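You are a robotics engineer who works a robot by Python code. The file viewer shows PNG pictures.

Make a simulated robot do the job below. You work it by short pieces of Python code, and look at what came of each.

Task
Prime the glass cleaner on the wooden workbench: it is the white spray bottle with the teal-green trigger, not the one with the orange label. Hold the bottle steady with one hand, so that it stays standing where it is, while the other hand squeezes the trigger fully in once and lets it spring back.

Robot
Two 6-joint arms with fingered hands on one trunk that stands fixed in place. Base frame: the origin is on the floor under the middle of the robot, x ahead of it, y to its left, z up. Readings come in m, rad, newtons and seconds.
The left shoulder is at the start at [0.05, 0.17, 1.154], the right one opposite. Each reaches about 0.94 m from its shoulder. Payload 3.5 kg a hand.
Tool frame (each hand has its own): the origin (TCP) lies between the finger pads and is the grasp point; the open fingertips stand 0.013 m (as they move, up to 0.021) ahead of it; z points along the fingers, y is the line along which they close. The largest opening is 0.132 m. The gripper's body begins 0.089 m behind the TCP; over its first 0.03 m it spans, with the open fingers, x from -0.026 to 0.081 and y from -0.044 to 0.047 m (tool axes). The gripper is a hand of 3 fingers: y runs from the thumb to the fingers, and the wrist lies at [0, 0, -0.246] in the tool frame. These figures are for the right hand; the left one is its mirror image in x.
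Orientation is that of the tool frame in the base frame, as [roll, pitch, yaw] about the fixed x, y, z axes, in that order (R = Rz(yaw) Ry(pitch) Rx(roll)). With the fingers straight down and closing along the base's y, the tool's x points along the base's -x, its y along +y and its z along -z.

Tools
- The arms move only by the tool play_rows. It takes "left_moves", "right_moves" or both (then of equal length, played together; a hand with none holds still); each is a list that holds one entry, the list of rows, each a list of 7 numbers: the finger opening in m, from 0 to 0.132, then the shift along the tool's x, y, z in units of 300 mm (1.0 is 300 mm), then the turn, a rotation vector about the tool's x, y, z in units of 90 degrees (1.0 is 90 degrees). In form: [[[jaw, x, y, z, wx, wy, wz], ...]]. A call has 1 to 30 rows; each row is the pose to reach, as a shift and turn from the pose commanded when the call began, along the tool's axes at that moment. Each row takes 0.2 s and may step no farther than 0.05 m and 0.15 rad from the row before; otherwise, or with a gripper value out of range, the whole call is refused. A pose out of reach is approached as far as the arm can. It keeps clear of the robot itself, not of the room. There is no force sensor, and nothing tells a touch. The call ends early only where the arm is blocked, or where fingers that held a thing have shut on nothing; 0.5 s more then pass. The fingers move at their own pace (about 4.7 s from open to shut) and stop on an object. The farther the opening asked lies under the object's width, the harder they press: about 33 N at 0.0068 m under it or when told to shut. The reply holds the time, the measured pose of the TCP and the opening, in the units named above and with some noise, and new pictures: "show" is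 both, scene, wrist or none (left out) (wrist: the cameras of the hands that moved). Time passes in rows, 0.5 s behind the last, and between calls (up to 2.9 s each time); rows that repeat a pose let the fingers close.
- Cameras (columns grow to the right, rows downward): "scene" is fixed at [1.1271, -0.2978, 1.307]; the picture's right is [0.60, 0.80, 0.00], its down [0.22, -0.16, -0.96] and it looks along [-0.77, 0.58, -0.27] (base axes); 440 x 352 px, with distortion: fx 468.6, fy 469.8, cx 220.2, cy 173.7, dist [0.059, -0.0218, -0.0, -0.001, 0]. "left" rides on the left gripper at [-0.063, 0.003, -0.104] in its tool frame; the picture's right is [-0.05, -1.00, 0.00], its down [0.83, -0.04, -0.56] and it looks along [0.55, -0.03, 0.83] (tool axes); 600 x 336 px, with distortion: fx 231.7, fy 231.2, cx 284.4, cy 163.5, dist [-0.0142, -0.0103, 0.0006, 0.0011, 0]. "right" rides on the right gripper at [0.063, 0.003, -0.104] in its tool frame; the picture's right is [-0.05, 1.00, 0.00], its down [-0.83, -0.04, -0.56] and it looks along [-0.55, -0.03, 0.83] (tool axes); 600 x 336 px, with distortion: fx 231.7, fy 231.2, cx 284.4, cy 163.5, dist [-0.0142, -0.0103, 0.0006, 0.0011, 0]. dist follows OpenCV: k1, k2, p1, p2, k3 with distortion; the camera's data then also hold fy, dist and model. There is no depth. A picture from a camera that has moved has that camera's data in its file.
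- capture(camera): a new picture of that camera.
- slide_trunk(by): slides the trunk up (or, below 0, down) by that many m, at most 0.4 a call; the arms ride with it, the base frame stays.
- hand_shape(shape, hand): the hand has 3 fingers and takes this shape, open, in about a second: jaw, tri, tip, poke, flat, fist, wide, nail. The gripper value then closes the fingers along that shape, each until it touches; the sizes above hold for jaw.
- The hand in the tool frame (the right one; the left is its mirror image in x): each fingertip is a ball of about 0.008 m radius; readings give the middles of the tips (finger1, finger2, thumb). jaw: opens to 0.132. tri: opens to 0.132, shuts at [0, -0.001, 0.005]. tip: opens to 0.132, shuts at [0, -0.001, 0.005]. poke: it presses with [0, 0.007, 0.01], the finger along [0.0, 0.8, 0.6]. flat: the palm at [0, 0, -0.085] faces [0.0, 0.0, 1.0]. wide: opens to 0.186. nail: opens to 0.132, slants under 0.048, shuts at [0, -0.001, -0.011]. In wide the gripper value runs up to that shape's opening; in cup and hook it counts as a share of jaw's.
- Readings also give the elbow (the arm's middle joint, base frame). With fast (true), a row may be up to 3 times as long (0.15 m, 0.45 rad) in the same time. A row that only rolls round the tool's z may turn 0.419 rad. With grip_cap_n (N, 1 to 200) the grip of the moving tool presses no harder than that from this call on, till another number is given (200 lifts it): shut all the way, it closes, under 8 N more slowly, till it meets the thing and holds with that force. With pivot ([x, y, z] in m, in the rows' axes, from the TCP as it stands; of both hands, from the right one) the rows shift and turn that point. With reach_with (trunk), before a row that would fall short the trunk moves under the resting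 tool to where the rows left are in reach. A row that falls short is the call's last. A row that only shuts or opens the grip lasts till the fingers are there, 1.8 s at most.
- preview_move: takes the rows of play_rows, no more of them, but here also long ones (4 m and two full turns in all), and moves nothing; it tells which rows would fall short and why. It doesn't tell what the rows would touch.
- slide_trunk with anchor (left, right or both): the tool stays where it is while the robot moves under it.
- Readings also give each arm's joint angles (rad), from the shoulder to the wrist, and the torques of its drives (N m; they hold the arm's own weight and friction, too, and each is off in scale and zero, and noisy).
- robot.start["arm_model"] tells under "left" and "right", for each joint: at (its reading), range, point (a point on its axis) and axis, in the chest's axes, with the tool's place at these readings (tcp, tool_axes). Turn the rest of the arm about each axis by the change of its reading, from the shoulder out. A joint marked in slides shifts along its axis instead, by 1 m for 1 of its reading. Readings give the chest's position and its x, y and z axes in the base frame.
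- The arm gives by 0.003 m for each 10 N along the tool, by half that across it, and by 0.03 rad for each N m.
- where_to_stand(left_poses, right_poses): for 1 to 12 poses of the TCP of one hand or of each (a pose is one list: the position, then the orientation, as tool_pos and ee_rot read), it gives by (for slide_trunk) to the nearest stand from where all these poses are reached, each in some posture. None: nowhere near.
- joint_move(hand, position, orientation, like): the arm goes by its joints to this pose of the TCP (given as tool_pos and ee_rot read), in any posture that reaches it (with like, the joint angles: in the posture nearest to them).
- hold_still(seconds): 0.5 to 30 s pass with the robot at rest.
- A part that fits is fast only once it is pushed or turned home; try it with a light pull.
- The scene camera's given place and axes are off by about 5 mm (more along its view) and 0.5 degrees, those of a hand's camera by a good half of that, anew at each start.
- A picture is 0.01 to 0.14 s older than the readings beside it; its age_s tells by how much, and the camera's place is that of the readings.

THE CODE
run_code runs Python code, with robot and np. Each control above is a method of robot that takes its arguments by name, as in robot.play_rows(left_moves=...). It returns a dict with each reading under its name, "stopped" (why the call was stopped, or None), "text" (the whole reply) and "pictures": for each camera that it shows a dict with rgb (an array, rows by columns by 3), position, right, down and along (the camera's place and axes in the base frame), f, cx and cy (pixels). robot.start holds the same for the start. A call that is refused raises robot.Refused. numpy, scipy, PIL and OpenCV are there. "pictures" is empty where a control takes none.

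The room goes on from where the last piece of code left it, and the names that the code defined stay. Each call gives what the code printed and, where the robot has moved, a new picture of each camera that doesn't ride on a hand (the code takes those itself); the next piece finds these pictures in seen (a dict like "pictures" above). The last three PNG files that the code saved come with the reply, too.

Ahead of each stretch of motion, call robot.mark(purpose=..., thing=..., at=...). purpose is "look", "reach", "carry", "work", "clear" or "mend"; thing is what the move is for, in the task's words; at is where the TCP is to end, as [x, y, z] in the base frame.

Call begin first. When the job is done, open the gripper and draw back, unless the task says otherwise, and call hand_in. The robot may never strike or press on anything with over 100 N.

Request:
begin()

```text
The code runs in /workdir/runs/start0.
clock: 0.0
left_tool_pos: [0.5776, 0.3702, 1.1583]
left_ee_rot: [-3.141, 0.001, -3.141]
left_grip_width: 0.1319
left_shape: jaw
left_fingertips: [[-0.0118, 0.0735, 0.0049], [0.0122, 0.0741, 0.0047], [-0.0002, -0.0751, 0.0036]]
left_joint angles: [0.361, 1.991, 0.0, 0.197, 0.0, -1.991, 1.21]
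left_joint torques: [0.73, 12.45, -0.58, 8.24, -0.15, -0.08, 0.26]
left_elbow: [0.4923, 0.3359, 1.3646]
right_tool_pos: [0.6409, -0.0979, 1.1328]
right_ee_rot: [3.141, -0.001, 3.141]
right_grip_width: 0.132
right_shape: jaw
right_fingertips: [[0.0115, 0.0741, 0.0053], [-0.0123, 0.0746, 0.0053], [0.0002, -0.0748, 0.004]]
right_joint angles: [-0.119, 1.934, 0.0, 0.216, 0.0, -1.934, -1.452]
right_joint torques: [1.91, 11.47, 0.61, 9.58, -0.11, -0.07, 0.45]
right_elbow: [0.5498, -0.1096, 1.3451]
trunk travel left (down, up): [-0.639, 0.071]
chest position: [0.0003, 0.0011, 1.1523]
chest axes: [[1.0, 0.0, -0.0003], [0.0, 1.0, -0.0003], [0.0003, 0.0003, 1.0]]
at 0 s; pictures: scene
```

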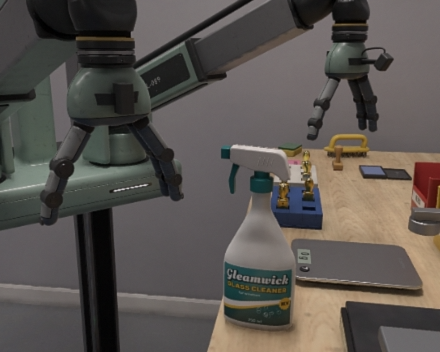

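```python
from PIL import Image
import json
print(robot.start.keys())
print(robot.start['arm_model'])
def save(p,name,s=2):
    im=Image.fromarray(p['rgb']); im=im.resize((im.width*s,im.height*s),Image.LANCZOS); im.save(name)
P={}
for c in ['scene','left','right']:
    r=robot.capture(camera=c)
    p=r['pictures'][c]; P[c]=p
    print(c,{k:v for k,v in p.items() if k!='rgb'})
    save(p,c+'0.png',3 if c=='scene' else 2)
```

```text
dict_keys(['stopped', 'text', 'clock', 'left_tool_pos', 'left_ee_rot', 'left_grip_width', 'left_shape', 'left_fingertips', 'left_joint angles', 'left_joint torques', 'left_elbow', 'right_tool_pos', 'right_ee_rot', 'right_grip_width', 'right_shape', 'right_fingertips', 'right_joint angles', 'right_joint torques', 'right_elbow', 'trunk travel left (down, up)', 'chest position', 'chest axes', 'pictures', 'arm_model'])
{'left': {'at': [0.36163, 1.99055, 0.00017, 0.19705, 0.0, -1.99055, 1.20916], 'range': [[-1.8675, 1.8675], [0.66323, 2.40855], [0.0, 0.0], [0.0, 0.27925], [-2.86234, 2.86234], [-2.00713, 2.00713], [-3.00197, 3.00197]], 'point': [[0.0497, 0.1697, -0.1292], [0.0497, 0.1696, 0.0008], [0.3059, 0.2665, 0.1231], [0.4913, 0.3366, 0.2117], [0.4913, 0.3366, 0.2117], [0.5767, 0.3689, 0.2525], [0.5768, 0.3689, 0.1875]], 'axis': [[-0.0003, -0.0003, 1.0], [0.3538, -0.9353, -0.0002], [0.0, 0.0, 0.0], [0.854, 0.3229, 0.4079], [-0.854, -0.3229, -0.4079], [0.3538, -0.9353, -0.0003], [-0.0003, -0.0004, 1.0]], 'slides': [False, False, False, True, False, False, False], 'tcp': [0.5768, 0.369, 0.0061], 'tool_axes': [[-1.0, 0.0, -0.0003], [0.0, 1.0, 0.0004], [0.0003, 0.0004, -1.0]]}, 'right': {'at': [-0.11938, 1.93452, 0.0, 0.21694, -0.00017, -1.93417, -1.45176], 'range': [[-1.8675, 1.8675], [0.66323, 2.40855], [0.0, 0.0], [0.0, 0.27925], [-2.86234, 2.86234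], [-2.00713, 2.00713], [-3.00197, 3.00197]], 'point': [[0.0497, -0.1703, -0.1293], [0.0497, -0.1704, 0.0007], [0.3281, -0.137, 0.1075], [0.548, -0.1107, 0.1918], [0.548, -0.1107, 0.1918], [0.6407, -0.0996, 0.2274], [0.6408, -0.0995, 0.1624]], 'axis': [[0.0003, 0.0003, -1.0], [0.1191, -0.9929, -0.0003], [0.0, 0.0, 0.0], [0.9279, 0.1112, 0.356], [0.9279, 0.1112, 0.356], [0.119, -0.9929, -0.0001], [0.0005, 0.0002, -1.0]], 'slides': [False, False, False, True, False, False, False], 'tcp': [0.6409, -0.0995, -0.0189], 'tool_axes': [[-1.0, -0.0002, -0.0005], [-0.0002, 1.0, 0.0002], [0.0005, 0.0002, -1.0]]}}
scene {'position': array([ 1.1271, -0.2978,  1.307 ]), 'right': array([0.5977, 0.8017, 0.    ]), 'down': array([ 0.2158, -0.1609, -0.9631]), 'along': array([-0.7721,  0.5756, -0.2692]), 'f': 468.6, 'cx': 220.2, 'cy': 173.7, 'fy': 469.8, 'dist': array([ 0.059 , -0.0218, -0.    , -0.001 ,  0.    ]), 'model': 'radial', 'age_s': 0.101}
left {'position': array([0.64  , 0.3738, 1.2619]), 'right': array([ 5.050e-02, -9.987e-01,  2.000e-04]), 'down': array([-0.8304, -0.0419,  0.5557]), 'along': array([-0.5549, -0.0282, -0.8314]), 'f': 231.7, 'cx': 284.4, 'cy': 163.5, 'fy': 231.2, 'dist': array([-0.0142, -0.0103,  0.0006,  0.0011,  0.    ]), 'model': 'radial', 'age_s': 0.049}
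right {'position': array([ 0.5776, -0.0965,  1.2375]), 'right': array([ 5.120e-02,  9.987e-01, -4.000e-04]), 'down': array([ 0.8309, -0.0425,  0.5548]), 'along': array([ 0.554 , -0.0287, -0.832 ]), 'f': 231.7, 'cx': 284.4, 'cy': 163.5, 'fy': 231.2, 'dist': array([-0.0142, -0.0103,  0.0006,  0.0011,  0.    ]), 'model': 'radial', 'age_s': 0.039}
at 0 s; pictures: scene0.png, left0.png, right0.png
```

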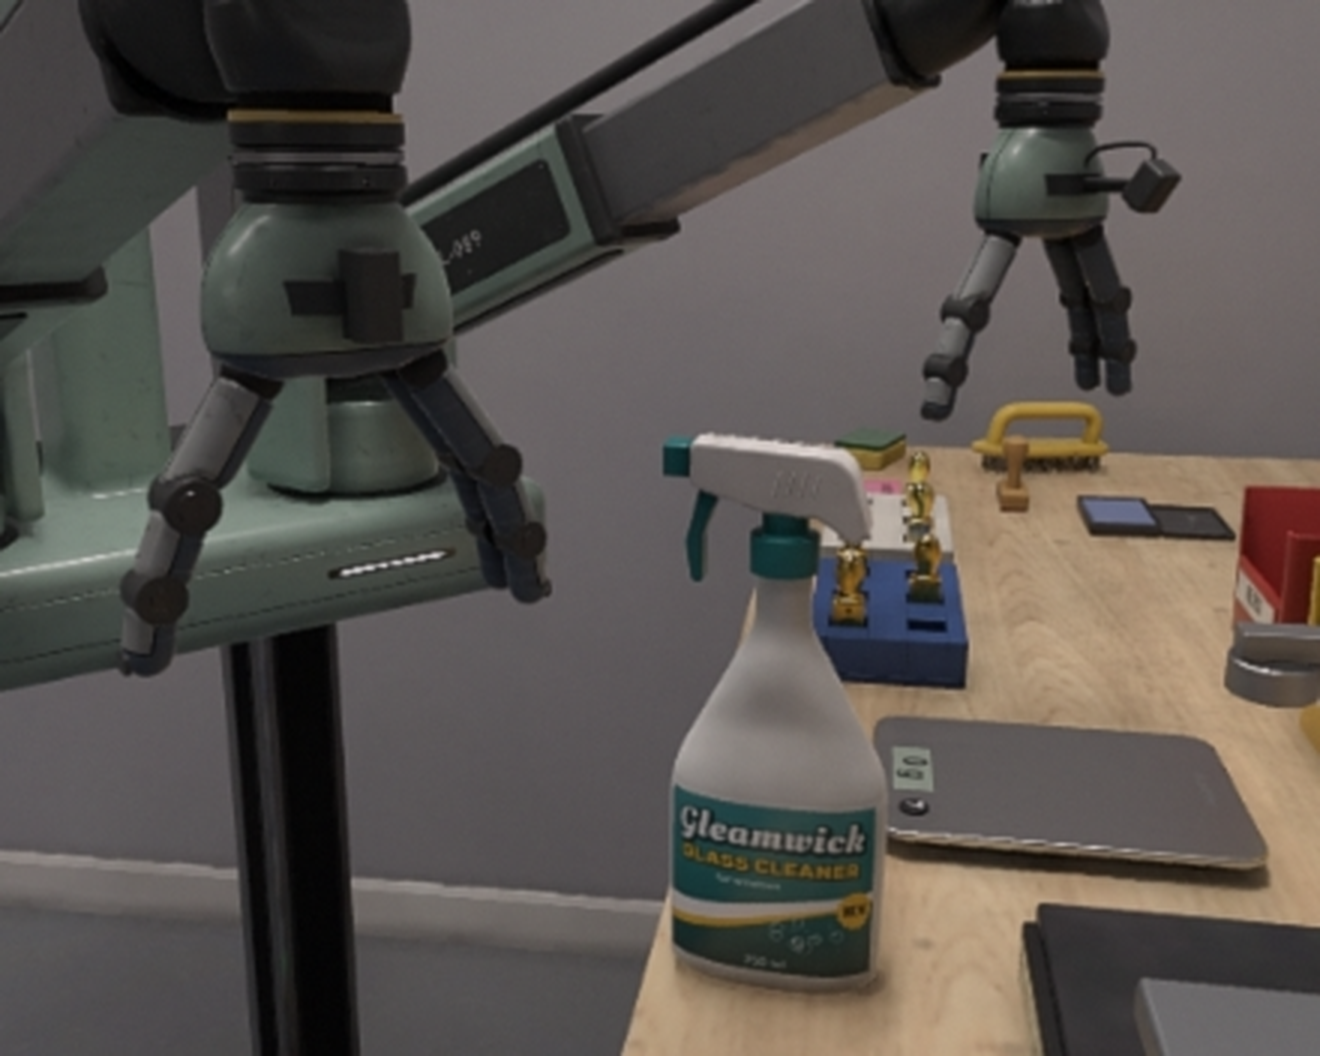

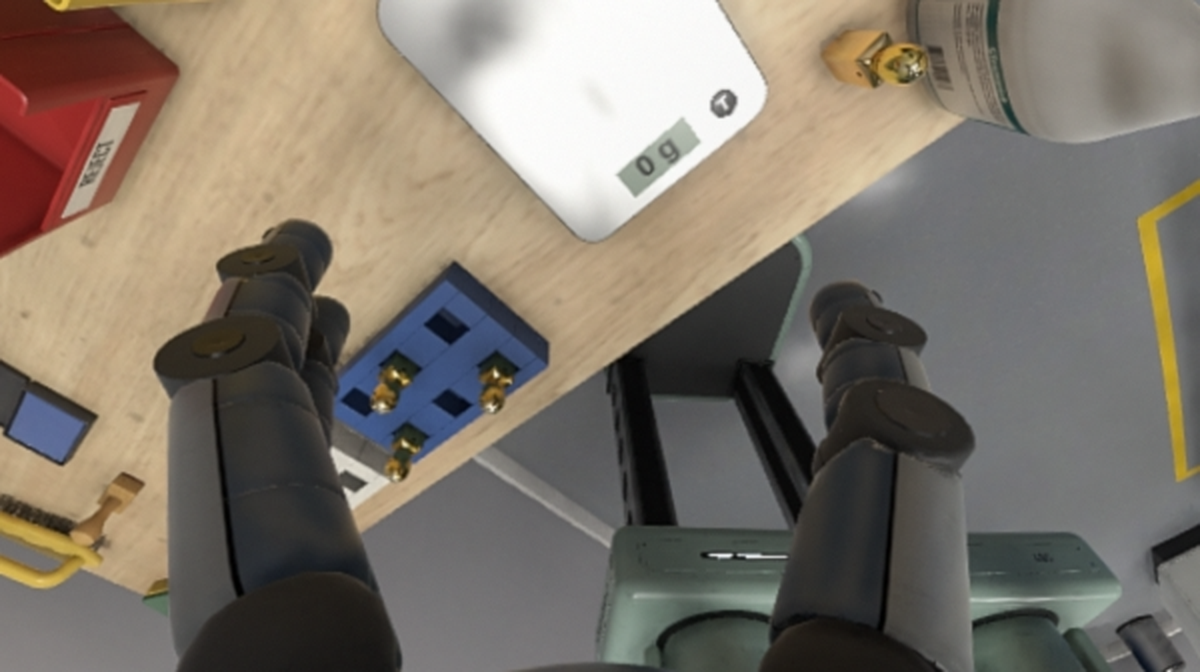

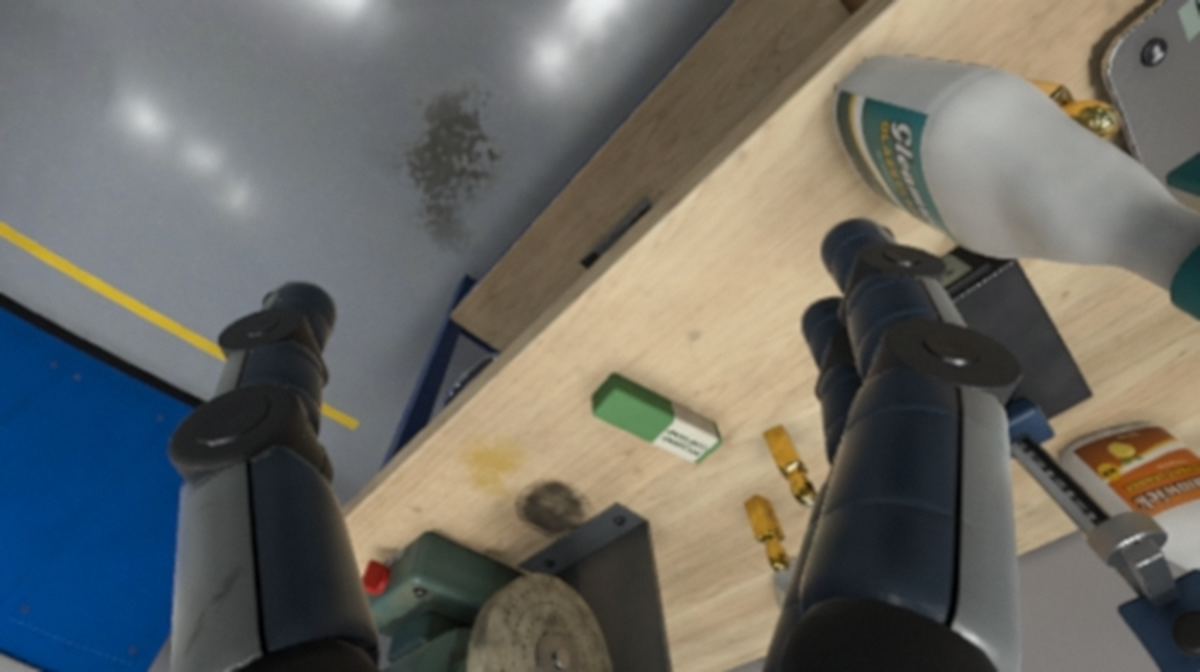

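```python
import cv2
from scipy.spatial.transform import Rotation as Rot
def K(p): return np.array([[p['f'],0,p['cx']],[0,p['fy'],p['cy']],[0,0,1]])
def ray(p,u,v):
    x=cv2.undistortPoints(np.array([[[u,v]]],float),K(p),np.array(p['dist'])).ravel()
    d=p['right']*x[0]+p['down']*x[1]+p['along']; return np.array(p['position']),d/np.linalg.norm(d)
def proj(p,X):
    X=np.atleast_2d(X)-p['position']
    C=np.stack([X@p['right'],X@p['down'],X@p['along']],1)
    return cv2.projectPoints(C,np.zeros(3),np.zeros(3),K(p),np.array(p['dist']))[0].reshape(-1,2)
def tri(*obs):
    A=np.zeros((3,3));b=np.zeros(3);rs=[ray(*o) for o in obs]
    for o,d in rs:
        M=np.eye(3)-np.outer(d,d);A+=M;b+=M@o
    X=np.linalg.solve(A,b)
    return X,[np.linalg.norm(np.cross(X-o,d)) for o,d in rs]
def onz(p,u,v,z):
    o,d=ray(p,u,v); return o+d*(z-o[2])/d[2]
from PIL import ImageDraw
def crop(p,box,s,name,pts=None,grid=10):
    x0,y0,x1,y1=box
    im=Image.fromarray(p['rgb']).crop(box).resize(((x1-x0)*s,(y1-y0)*s),Image.BICUBIC)
    d=ImageDraw.Draw(im)
    for x in range((x0//grid+1)*grid,x1,grid):
        X=(x-x0+.5)*s; d.line([X,0,X,6],fill='yellow'); d.text((X-8,7),str(x),fill='yellow')
    for y in range((y0//grid+1)*grid,y1,grid):
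        Y=(y-y0+.5)*s; d.line([0,Y,6,Y],fill='yellow'); d.text((8,Y-5),str(y),fill='yellow')
    if pts is not None:
        for u,v in proj(p,np.array(pts)):
            X=(u-x0+.5)*s;Y=(v-y0+.5)*s; d.ellipse([X-2,Y-2,X+2,Y+2],fill='red')
    im.save(name)
crop(P['scene'],(205,130,315,230),10,'a.png')
crop(P['scene'],(200,200,440,352),5,'b.png')
crop(P['left'],(280,0,600,200),4,'c.png',grid=20)
print('tare',tri((P['scene'],914/3-.33,805/3-.33),(P['left'],723/2-.25,103/2-.25),(P['right'],1154/2-.25,51/2-.25)))
print('brass head',tri((P['left'],905/2,63/2),(P['right'],1100/2,120/2)))
```

```text
tare (array([0.60149736, 0.27212263, 0.92005075]), [np.float64(0.007080334656134083), np.float64(0.004399731910444518), np.float64(0.003600218253136364)])
brass head (array([0.63135936, 0.18978958, 0.97530265]), [np.float64(0.0003412383801941114), np.float64(0.0003412383801941235)])
at 0 s; pictures: a.png, b.png, c.png
```

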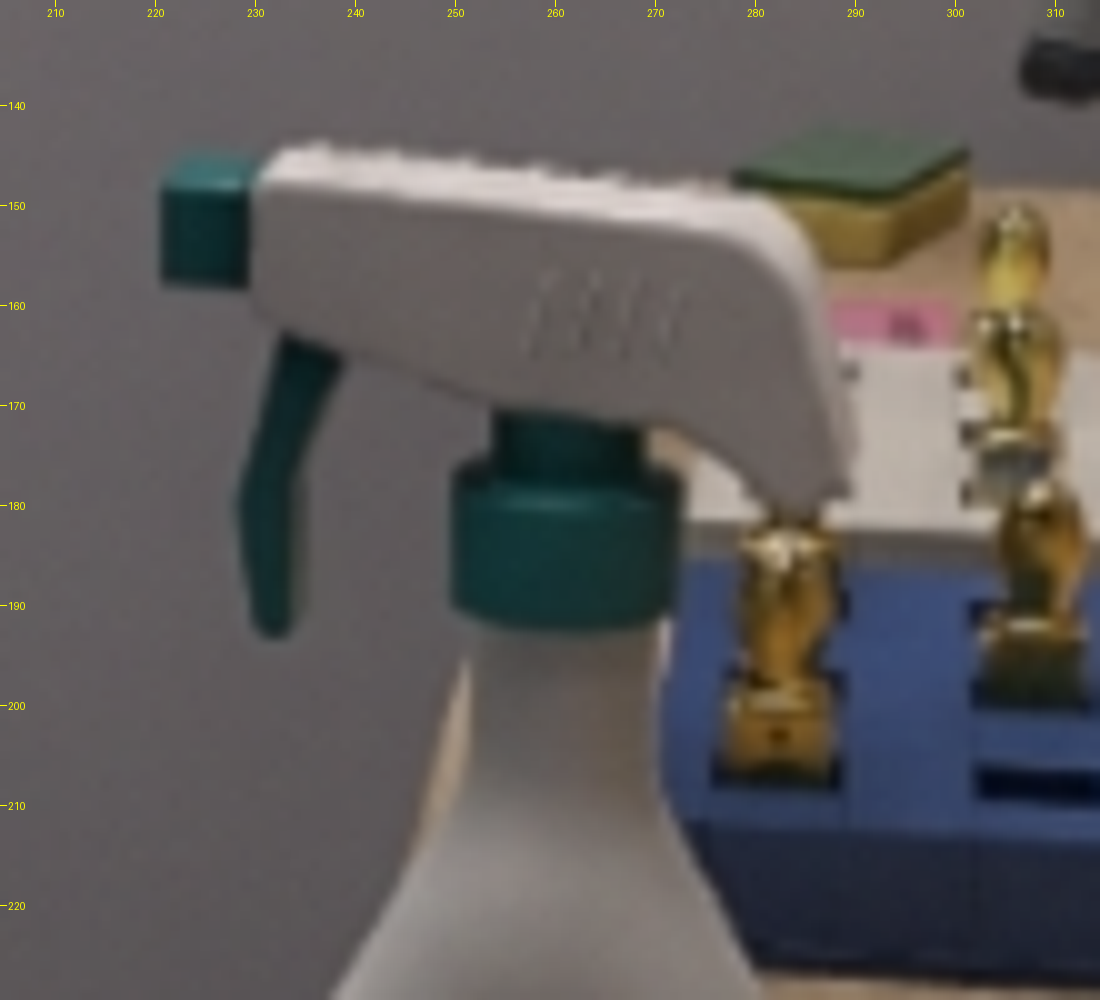

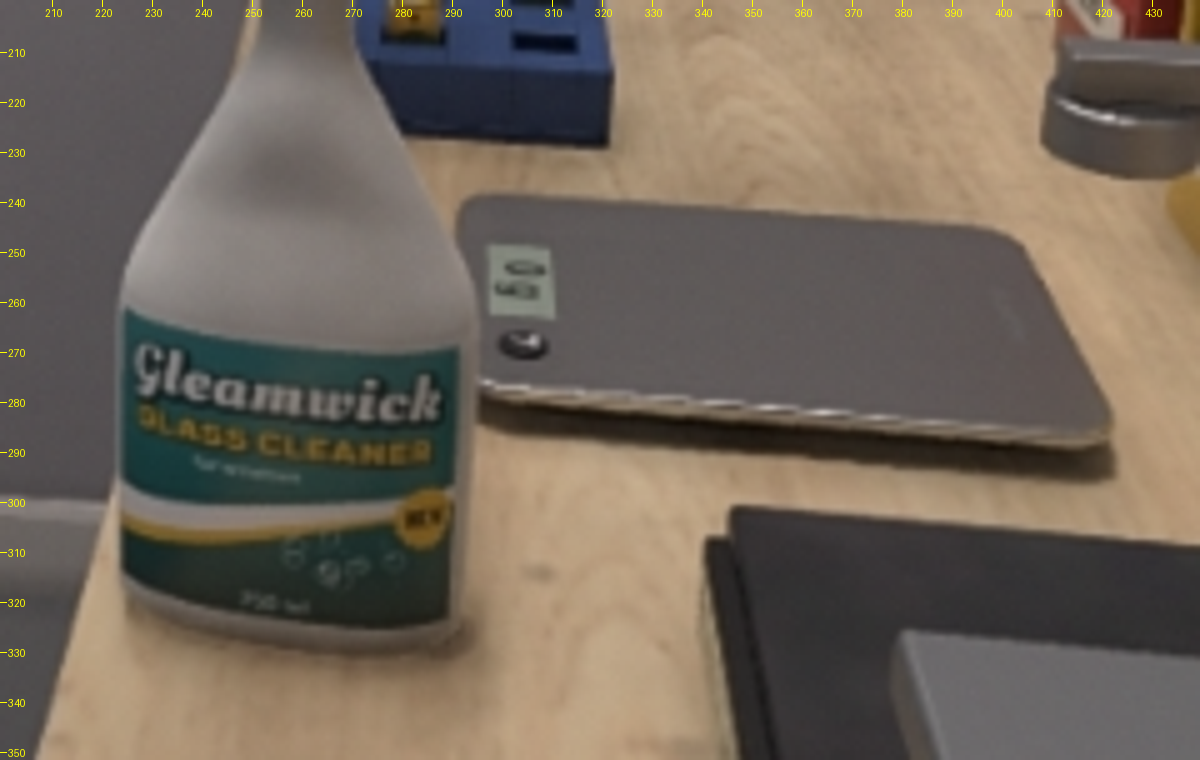

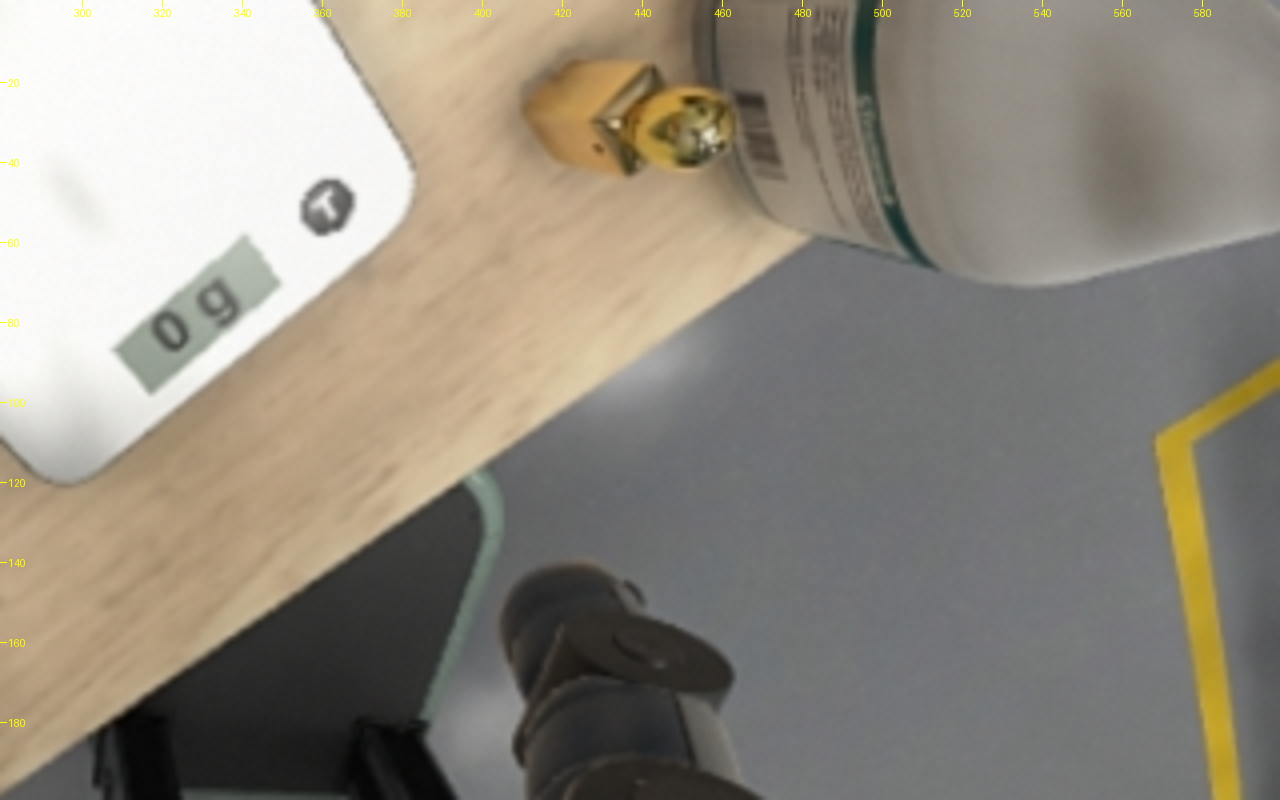

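```python
crop(P['right'],(390,0,600,180),6,'a.png',grid=10)
S,L,Rr=P['scene'],P['left'],P['right']
print('tare',tri((S,304.3,268.2),(L,361.3,51.2)),tri((S,304.3,268.2),(Rr,576.8,25.3)),tri((L,361.3,51.2),(Rr,576.8,25.3)))
# display corners
for a,b in [((297.2,248.2),(317,97.5)),((309.5,249),(307.8,86.5)),((310.6,263.3),(340.8,58.3)),((297.3,262.2),(349.7,70))]:
    print(tri((S,*a),(L,*b)))
print('blue bottom corner',tri((S,321.3,228.8),(L,227,130.8)))
print('blue top corner',tri((S,322.3,213.8),(L,221,139)))
for z in [.89,.9,.91]:
    print(z,'edge',[onz(*a,z).round(3) for a in [(L,481,59.5),(L,280,196),(Rr,447,0),(Rr,173,257),(S,207,351),(S,222,299),(S,251,196)]])
    print('   bottle base',[onz(*a,z).round(3) for a in [(S,226,322),(S,256,329),(S,275,330),(S,290,326),(L,453,10),(L,470,52)]])
```

```text
tare (array([0.60383363, 0.27235409, 0.92272632]), [np.float64(0.005363642936499467), np.float64(0.0053636429364994674)]) (array([0.59982222, 0.28172913, 0.91304776]), [np.float64(0.00331300524843039), np.float64(0.0033130052484305755)]) (array([0.59888493, 0.26828805, 0.92035168]), [np.float64(0.00022296215320542613), np.float64(0.00022296215320561093)])
(array([0.53808923, 0.32294045, 0.92310952]), [np.float64(0.004805500242560789), np.float64(0.004805500242560772)])
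(array([0.55416894, 0.33871789, 0.92322039]), [np.float64(0.005713822993346289), np.float64(0.005713822993346244)])
(array([0.59402517, 0.29807319, 0.92096442]), [np.float64(0.006177641999168893), np.float64(0.006177641999168959)])
(array([0.57838969, 0.2820892 , 0.92120618]), [np.float64(0.004645078785297821), np.float64(0.004645078785297896)])
blue bottom corner (array([0.47143906, 0.4650771 , 0.9074339 ]), [np.float64(0.007080275853881485), np.float64(0.00708027585388135)])
blue top corner (array([0.47294696, 0.46601893, 0.94271894]), [np.float64(0.005496256338910452), np.float64(0.005496256338910365)])
0.89 edge [array([0.596, 0.075, 0.89 ]), array([0.308, 0.366, 0.89 ]), array([0.574, 0.106, 0.89 ]), array([ 1.075, -0.401,  0.89 ]), array([0.658, 0.029, 0.89 ]), array([0.561, 0.128, 0.89 ]), array([0.17 , 0.524, 0.89 ])]
   bottle base [array([0.619, 0.093, 0.89 ]), array([0.66 , 0.118, 0.89 ]), array([0.679, 0.139, 0.89 ]), array([0.685, 0.165, 0.89 ]), array([0.655, 0.145, 0.89 ]), array([0.605, 0.097, 0.89 ])]
0.9 edge [array([0.597, 0.083, 0.9  ]), array([0.317, 0.367, 0.9  ]), array([0.574, 0.1  , 0.9  ]), array([ 1.061, -0.392,  0.9  ]), array([0.67 , 0.021, 0.9  ]), array([0.575, 0.118, 0.9  ]), array([0.193, 0.504, 0.9  ])]
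   bottle base [array([0.631, 0.083, 0.9  ]), array([0.671, 0.108, 0.9  ]), array([0.69 , 0.129, 0.9  ]), array([0.696, 0.154, 0.9  ]), array([0.654, 0.151, 0.9  ]), array([0.606, 0.104, 0.9  ])]
0.91 edge [array([0.598, 0.091, 0.91 ]), array([0.326, 0.367, 0.91 ]), array([0.574, 0.094, 0.91 ]), array([ 1.047, -0.383,  0.91 ]), array([0.681, 0.013, 0.91 ]), array([0.588, 0.107, 0.91 ]), array([0.216, 0.485, 0.91 ])]
   bottle base [array([0.643, 0.074, 0.91 ]), array([0.683, 0.098, 0.91 ]), array([0.701, 0.118, 0.91 ]), array([0.706, 0.143, 0.91 ]), array([0.654, 0.158, 0.91 ]), array([0.607, 0.112, 0.91 ])]
at 0 s; pictures: a.png
```

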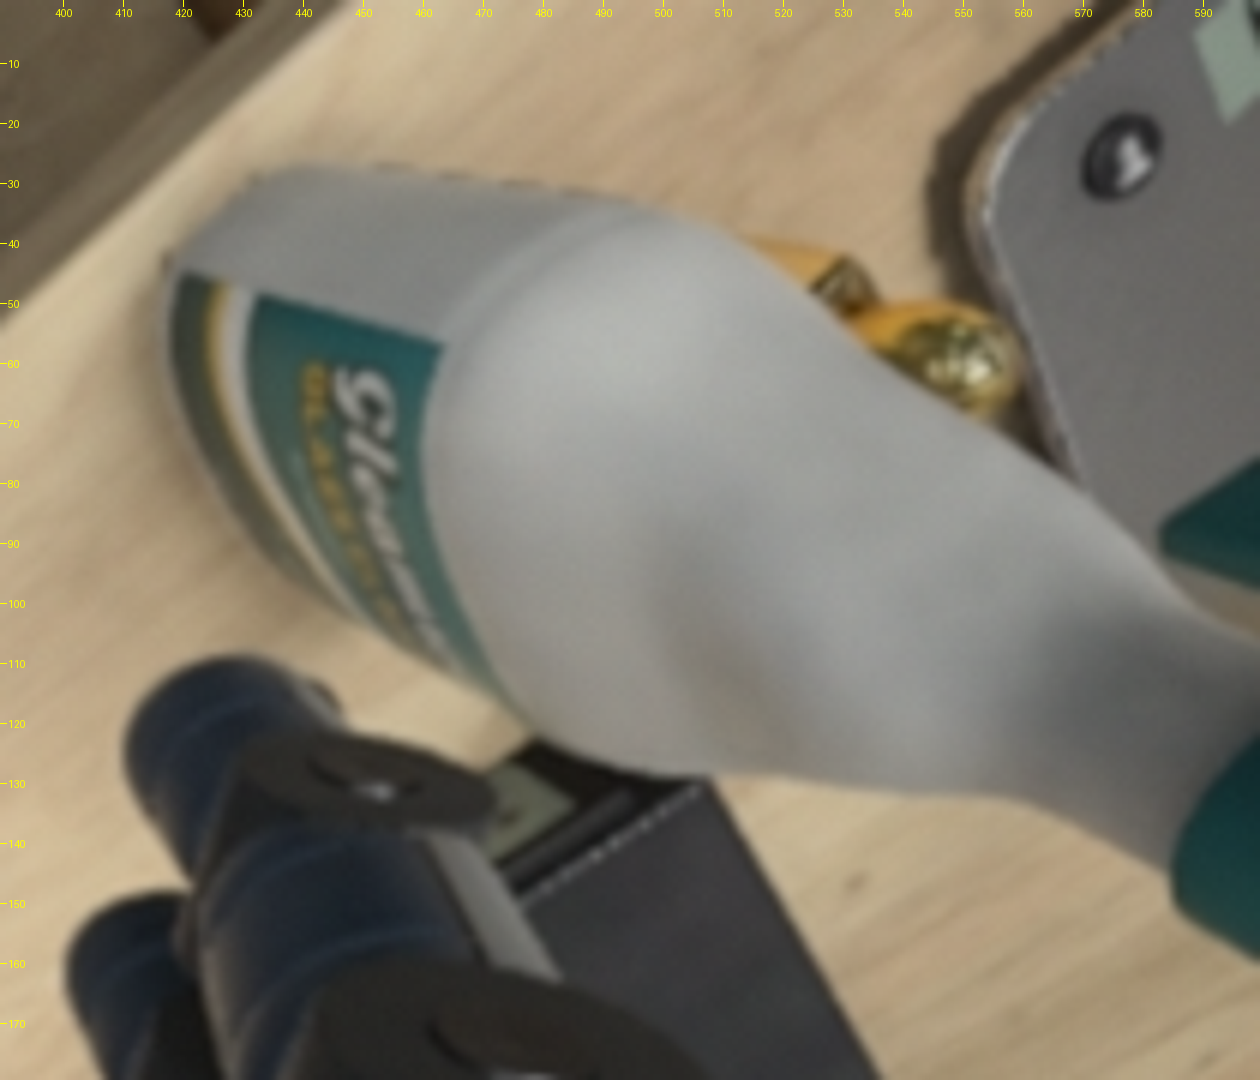

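```python
def pose(r,h): return np.array(r[h+'_tool_pos']),Rot.from_euler('xyz',r[h+'_ee_rot']).as_matrix()
def tips(r,h):
    p,R=pose(r,h); return p+np.array(r[h+'_fingertips'])@R.T
st=robot.start
T=np.vstack([tips(st,'left'),tips(st,'right')]); print(T,proj(S,T))
# average several frames to cut grain
def avg(c,n=6):
    ps=[robot.capture(camera=c)['pictures'][c] for i in range(n)]
    p=dict(ps[0]); p['rgb']=np.mean([q['rgb'] for q in ps],0).round().astype(np.uint8)
    for k in ['position','right','down','along']: p[k]=np.mean([q[k] for q in ps],0)
    return p
S=avg('scene');L=avg('left');Rr=avg('right')
crop(S,(30,140,200,240),7,'a.png',T)
crop(S,(290,70,400,160),10,'b.png',T)
crop(S,(205,130,315,230),10,'c.png')
```

```text
[[ 0.58936138  0.44370407  1.15336824]
 [ 0.56536084  0.44428996  1.15354389]
 [ 0.57784806  0.29509801  1.15474471]
 [ 0.62943867 -0.02379007  1.12755542]
 [ 0.65323895 -0.02330417  1.12753192]
 [ 0.64065163 -0.17269748  1.12875587]] [[365.77706543 126.97439338]
 [355.41512442 125.12990196]
 [305.80066973 134.41784804]
 [158.36127045 190.70733501]
 [168.40930842 195.41576503]
 [ 38.33417048 218.25825326]]
at 0 s; pictures: a.png, b.png, c.png
```

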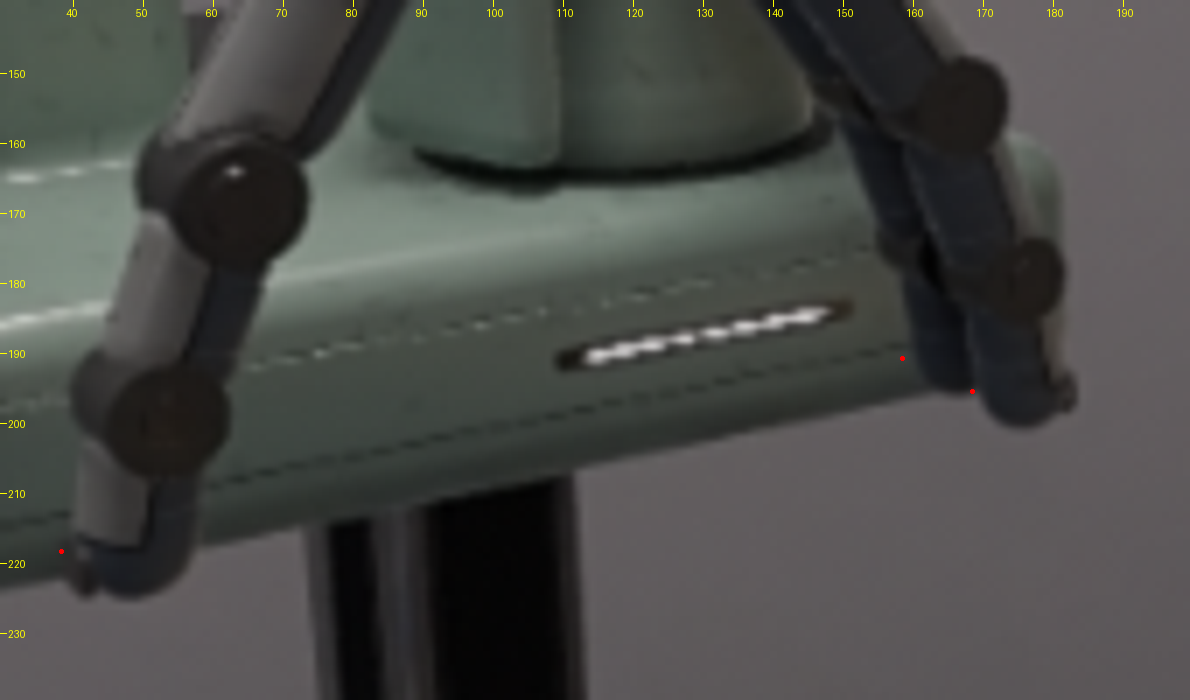

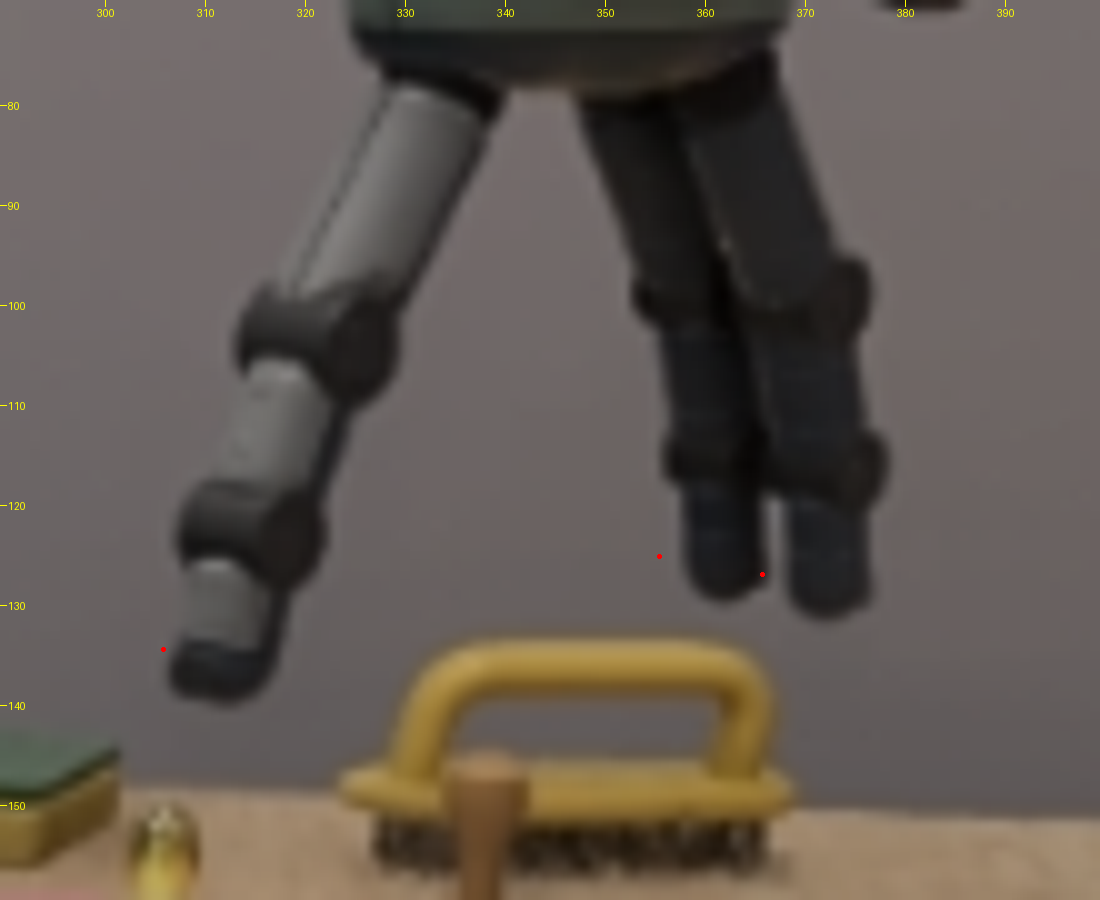

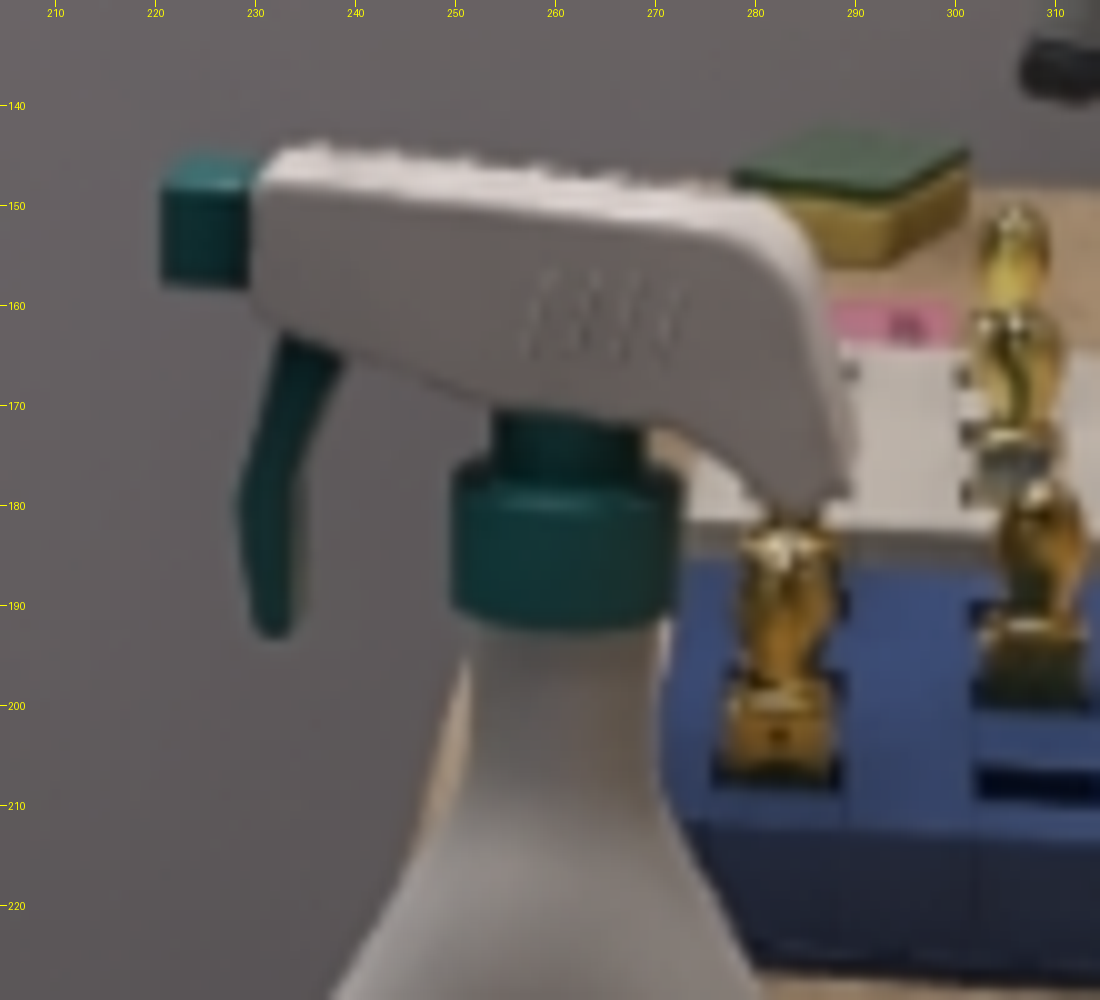

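```python
def circ(p,box,s,name,C,r=0.008):
    crop(p,box,s,name,C)
    im=Image.open(name);d=ImageDraw.Draw(im)
    for c in C:
        v=c-p['position'];v/=np.linalg.norm(v);a=np.cross(v,[0,0.1,1]);a/=np.linalg.norm(a);b=np.cross(v,a)
        for u,w in proj(p,np.array([c+r*(a*np.cos(t)+b*np.sin(t)) for t in np.linspace(0,6.28,40)])):
            X=(u-box[0]+.5)*s;Y=(w-box[1]+.5)*s; d.ellipse([X-1,Y-1,X+1,Y+1],fill='lime')
    im.save(name)
circ(L,(110,90,470,200),4,'a.png',T[:3])
circ(Rr,(110,90,470,200),4,'b.png',T[3:])
print(proj(L,T[:3]),proj(Rr,T[3:]))
crop(L,(0,100,300,336),4,'c.png',grid=20)
```

```text
[[141.71018358 121.85068139]
 [152.69665724 161.44213766]
 [422.71990052 155.0709159 ]] [[431.22571319 122.71164665]
 [419.7444188  161.31745039]
 [153.16681014 155.08306853]]
at 0 s; pictures: a.png, b.png, c.png
```

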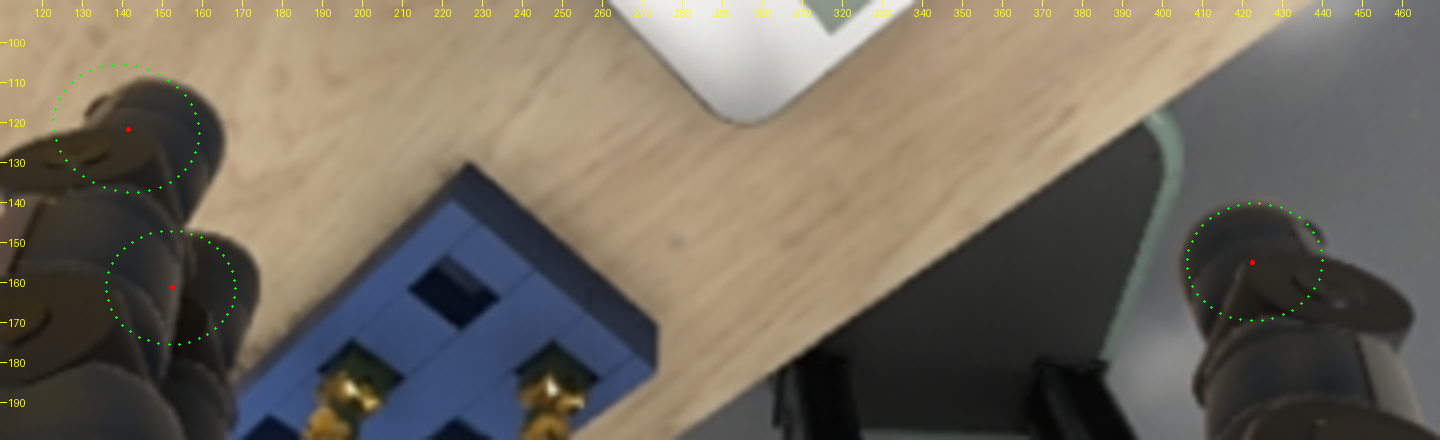

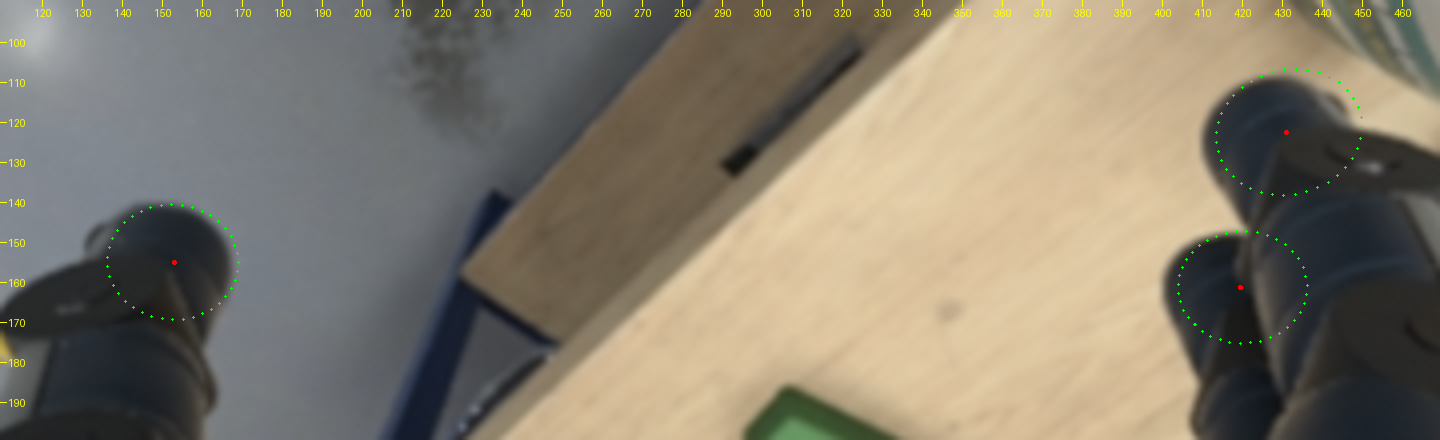

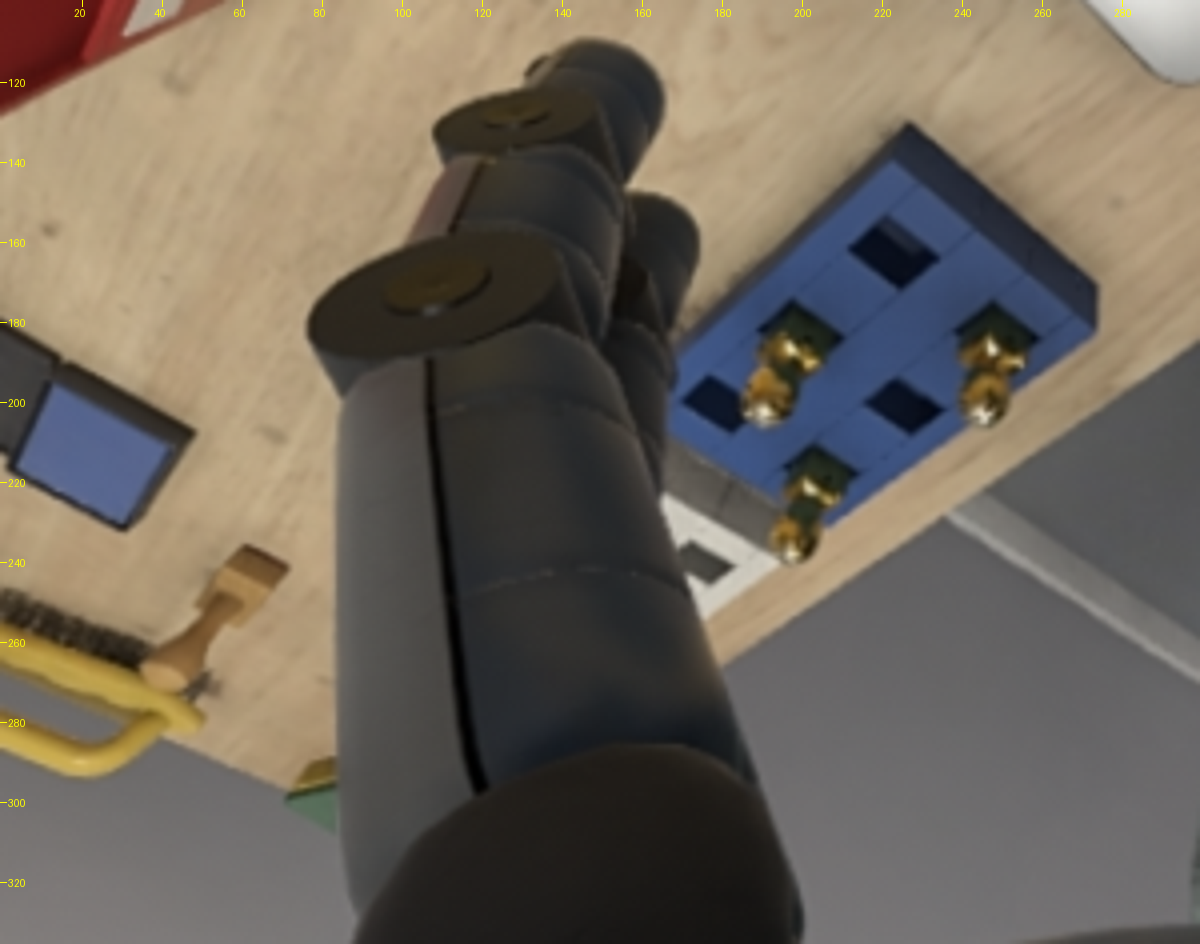

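```python
from scipy.optimize import least_squares
def corr(p,c):
    q=dict(p);A=np.stack([p['right'],p['down'],p['along']],1)
    U,_,Vt=np.linalg.svd(A);A=U@Vt
    q['position']=p['position']+A@c[:3];A=A@Rot.from_rotvec(c[3:]).as_matrix()
    q['right'],q['down'],q['along']=A.T; return q
views={'S':(S,0),'L':(L,1),'R':(Rr,2)}
nomL=np.array([[-.012,.074,.005],[.012,.074,.005],[0,-.075,.004]]);nomR=nomL*[-1,1,1]
pl,Rl=pose(st,'left');pr,Rr_=pose(st,'right')
Rd=np.diag([-1,1,-1.])
TL=np.array([.5772,.3704,1.1582])+nomL*[1,.988,1]@Rd.T;TR=np.array([.641,-.0985,1.1332])+nomR*[1,.988,1]@Rd.T
known=[('S',TL[0],(372.2,127.3),.7),('S',TL[1],(361.9,125.5),.7),('S',TL[2],(312.8,135.3),.7),
('S',TR[0],(166,189.5),1),('S',TR[1],(175.5,194.7),1),('S',TR[2],(49,217.8),1),
('L',TL[0],(148,124.5),2),('L',TL[1],(158.5,161.5),2),('L',TL[2],(422,155.3),2),
('R',TR[0],(427.8,124),2),('R',TR[1],(416,162),2),('R',TR[2],(151,154.5),2)]
pts={'tare':[('S',304.3,268.2),('L',361.3,51.2),('R',576.5,25.5)],
'd1':[('S',297.2,248.2),('L',317,97.5)],'d2':[('S',309.5,249),('L',307.8,86.5)],'d3':[('S',310.6,263.3),('L',340.8,58.3)],'d4':[('S',297.3,262.2),('L',349.7,70),('R',588.3,4.5)],
'bb':[('S',321.3,228.8),('L',226.7,129.8)],'bt':[('S',322.3,213.8),('L',222.3,139.3)],
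'head':[('L',453,31.5),('R',550,60)],
'trigtip':[('S',231.7,192.5),('R',584,89)],
'labTL':[('S',224.3,261),('R',463.8,56.8)],'labBL':[('S',224.3,314.8),('R',420,44.5)],
'stamp':[('S',338.3,146),('L',41.5,266.5)],
'hole':[('S',308.3,208),('L',222.7,162.5)],
}
def bundle(show=True):
    names=list(pts)
    X0=[tri(*[(views[v][0],u,w) for v,u,w in pts[n]])[0] for n in names]
    def res(x):
        c=x[:18].reshape(3,6);X=x[18:].reshape(-1,3)
        V={k:corr(p,c[i]) for k,(p,i) in views.items()}
        r=[c[0]/[.005,.005,.008,.009,.009,.009],c[1]/[.002,.002,.003,.005,.005,.005],c[2]/[.002,.002,.003,.005,.005,.005]]
        for v,Y,uv,s in known: r.append((proj(V[v],Y)[0]-uv)/s)
        for n,Y in zip(names,X):
            for v,u,w in pts[n]: r.append((proj(V[v],Y)[0]-(u,w))/.7)
        return np.concatenate(r)
    s=least_squares(res,np.r_[np.zeros(18),np.ravel(X0)],loss='soft_l1',x_scale=.01)
    c=s.x[:18].reshape(3,6);X=dict(zip(names,s.x[18:].reshape(-1,3)))
    V={k:corr(p,c[i]) for k,(p,i) in views.items()}
    if show:
        print(c.round(4))
        for n in names: print(n,X[n].round(4),[(v,(proj(V[v],X[n])[0]-(u,w)).round(1).tolist()) for v,u,w in pts[n]])
        print([(v,(proj(V[v],Y)[0]-uv).round(1).tolist()) for v,Y,uv,_ in known])
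    return c,X,V
np.set_printoptions(suppress=True,precision=4,linewidth=150)
cc,X,V=bundle()
for z in [.89,.9]:
    print(z,'edge',[(onz(V[a[0]],*a[1:],z).round(3),onz(V[a[0]],*a[1:],z)[:2].sum().round(3)) for a in [('L',481,59.5),('L',280,196),('R',447,0),('R',173,257),('S',207,351),('S',222,299),('S',251,196)]])
```

```text
[[-0.0087 -0.0008 -0.0005 -0.0014 -0.0034 -0.0035]
 [-0.0016 -0.0004 -0.0011 -0.0026 -0.0016  0.0007]
 [ 0.0007  0.      0.0003 -0.0005  0.0001 -0.0009]]
tare [0.5988 0.2695 0.9192] [('S', [0.0, 0.1]), ('L', [0.1, -0.2]), ('R', [0.1, -0.2])]
d1 [0.5316 0.3211 0.9187] [('S', [0.4, 0.2]), ('L', [0.1, 0.3])]
d2 [0.5478 0.337  0.9192] [('S', [-0.1, -0.0]), ('L', [-0.0, -0.1])]
d3 [0.5884 0.2956 0.9174] [('S', [-0.5, -0.1]), ('L', [-0.2, -0.3])]
d4 [0.5727 0.2796 0.9174] [('S', [0.4, 0.1]), ('L', [0.1, 0.5]), ('R', [-0.1, 0.1])]
bb [0.4638 0.4659 0.9023] [('S', [-0.2, -0.1]), ('L', [-0.1, -0.1])]
bt [0.4647 0.4652 0.9386] [('S', [-0.1, -0.1]), ('L', [-0.1, -0.1])]
head [0.6314 0.1904 0.975 ] [('L', [-0.0, 0.2]), ('R', [-0.0, 0.2])]
trigtip [0.6222 0.0852 1.1019] [('S', [-0.1, 0.2]), ('R', [0.1, 0.0])]
labTL [0.622  0.0731 0.9995] [('S', [0.1, -0.1]), ('R', [-0.1, -0.0])]
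labBL [0.6218 0.074  0.9108] [('S', [0.1, -0.1]), ('R', [-0.1, -0.1])]
stamp [0.1494 0.8927 0.9818] [('S', [0.3, 0.1]), ('L', [0.1, 0.2])]
hole [0.4197 0.469  0.9381] [('S', [0.1, 0.0]), ('L', [0.0, 0.1])]
[('S', [0.0, 0.0]), ('S', [-0.3, 0.0]), ('S', [0.1, -0.6]), ('S', [-0.3, 0.6]), ('S', [0.1, 0.3]), ('S', [-0.1, -0.5]), ('L', [-0.9, -1.9]), ('L', [0.2, 0.1]), ('L', [-0.2, 0.2]), ('R', [0.3, -1.6]), ('R', [-0.2, -0.3]), ('R', [0.5, 1.2])]
0.89 edge [(array([0.595, 0.076, 0.89 ]), np.float64(0.672)), (array([0.306, 0.369, 0.89 ]), np.float64(0.675)), (array([0.574, 0.106, 0.89 ]), np.float64(0.681)), (array([ 1.076, -0.4  ,  0.89 ]), np.float64(0.676)), (array([0.653, 0.02 , 0.89 ]), np.float64(0.673)), (array([0.556, 0.119, 0.89 ]), np.float64(0.674)), (array([0.164, 0.512, 0.89 ]), np.float64(0.676))]
0.9 edge [(array([0.597, 0.084, 0.9  ]), np.float64(0.681)), (array([0.315, 0.369, 0.9  ]), np.float64(0.684)), (array([0.574, 0.101, 0.9  ]), np.float64(0.675)), (array([ 1.062, -0.391,  0.9  ]), np.float64(0.671)), (array([0.664, 0.012, 0.9  ]), np.float64(0.676)), (array([0.569, 0.109, 0.9  ]), np.float64(0.678)), (array([0.187, 0.493, 0.9  ]), np.float64(0.68))]
at 0 s; pictures: none, as the robot has not moved
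```

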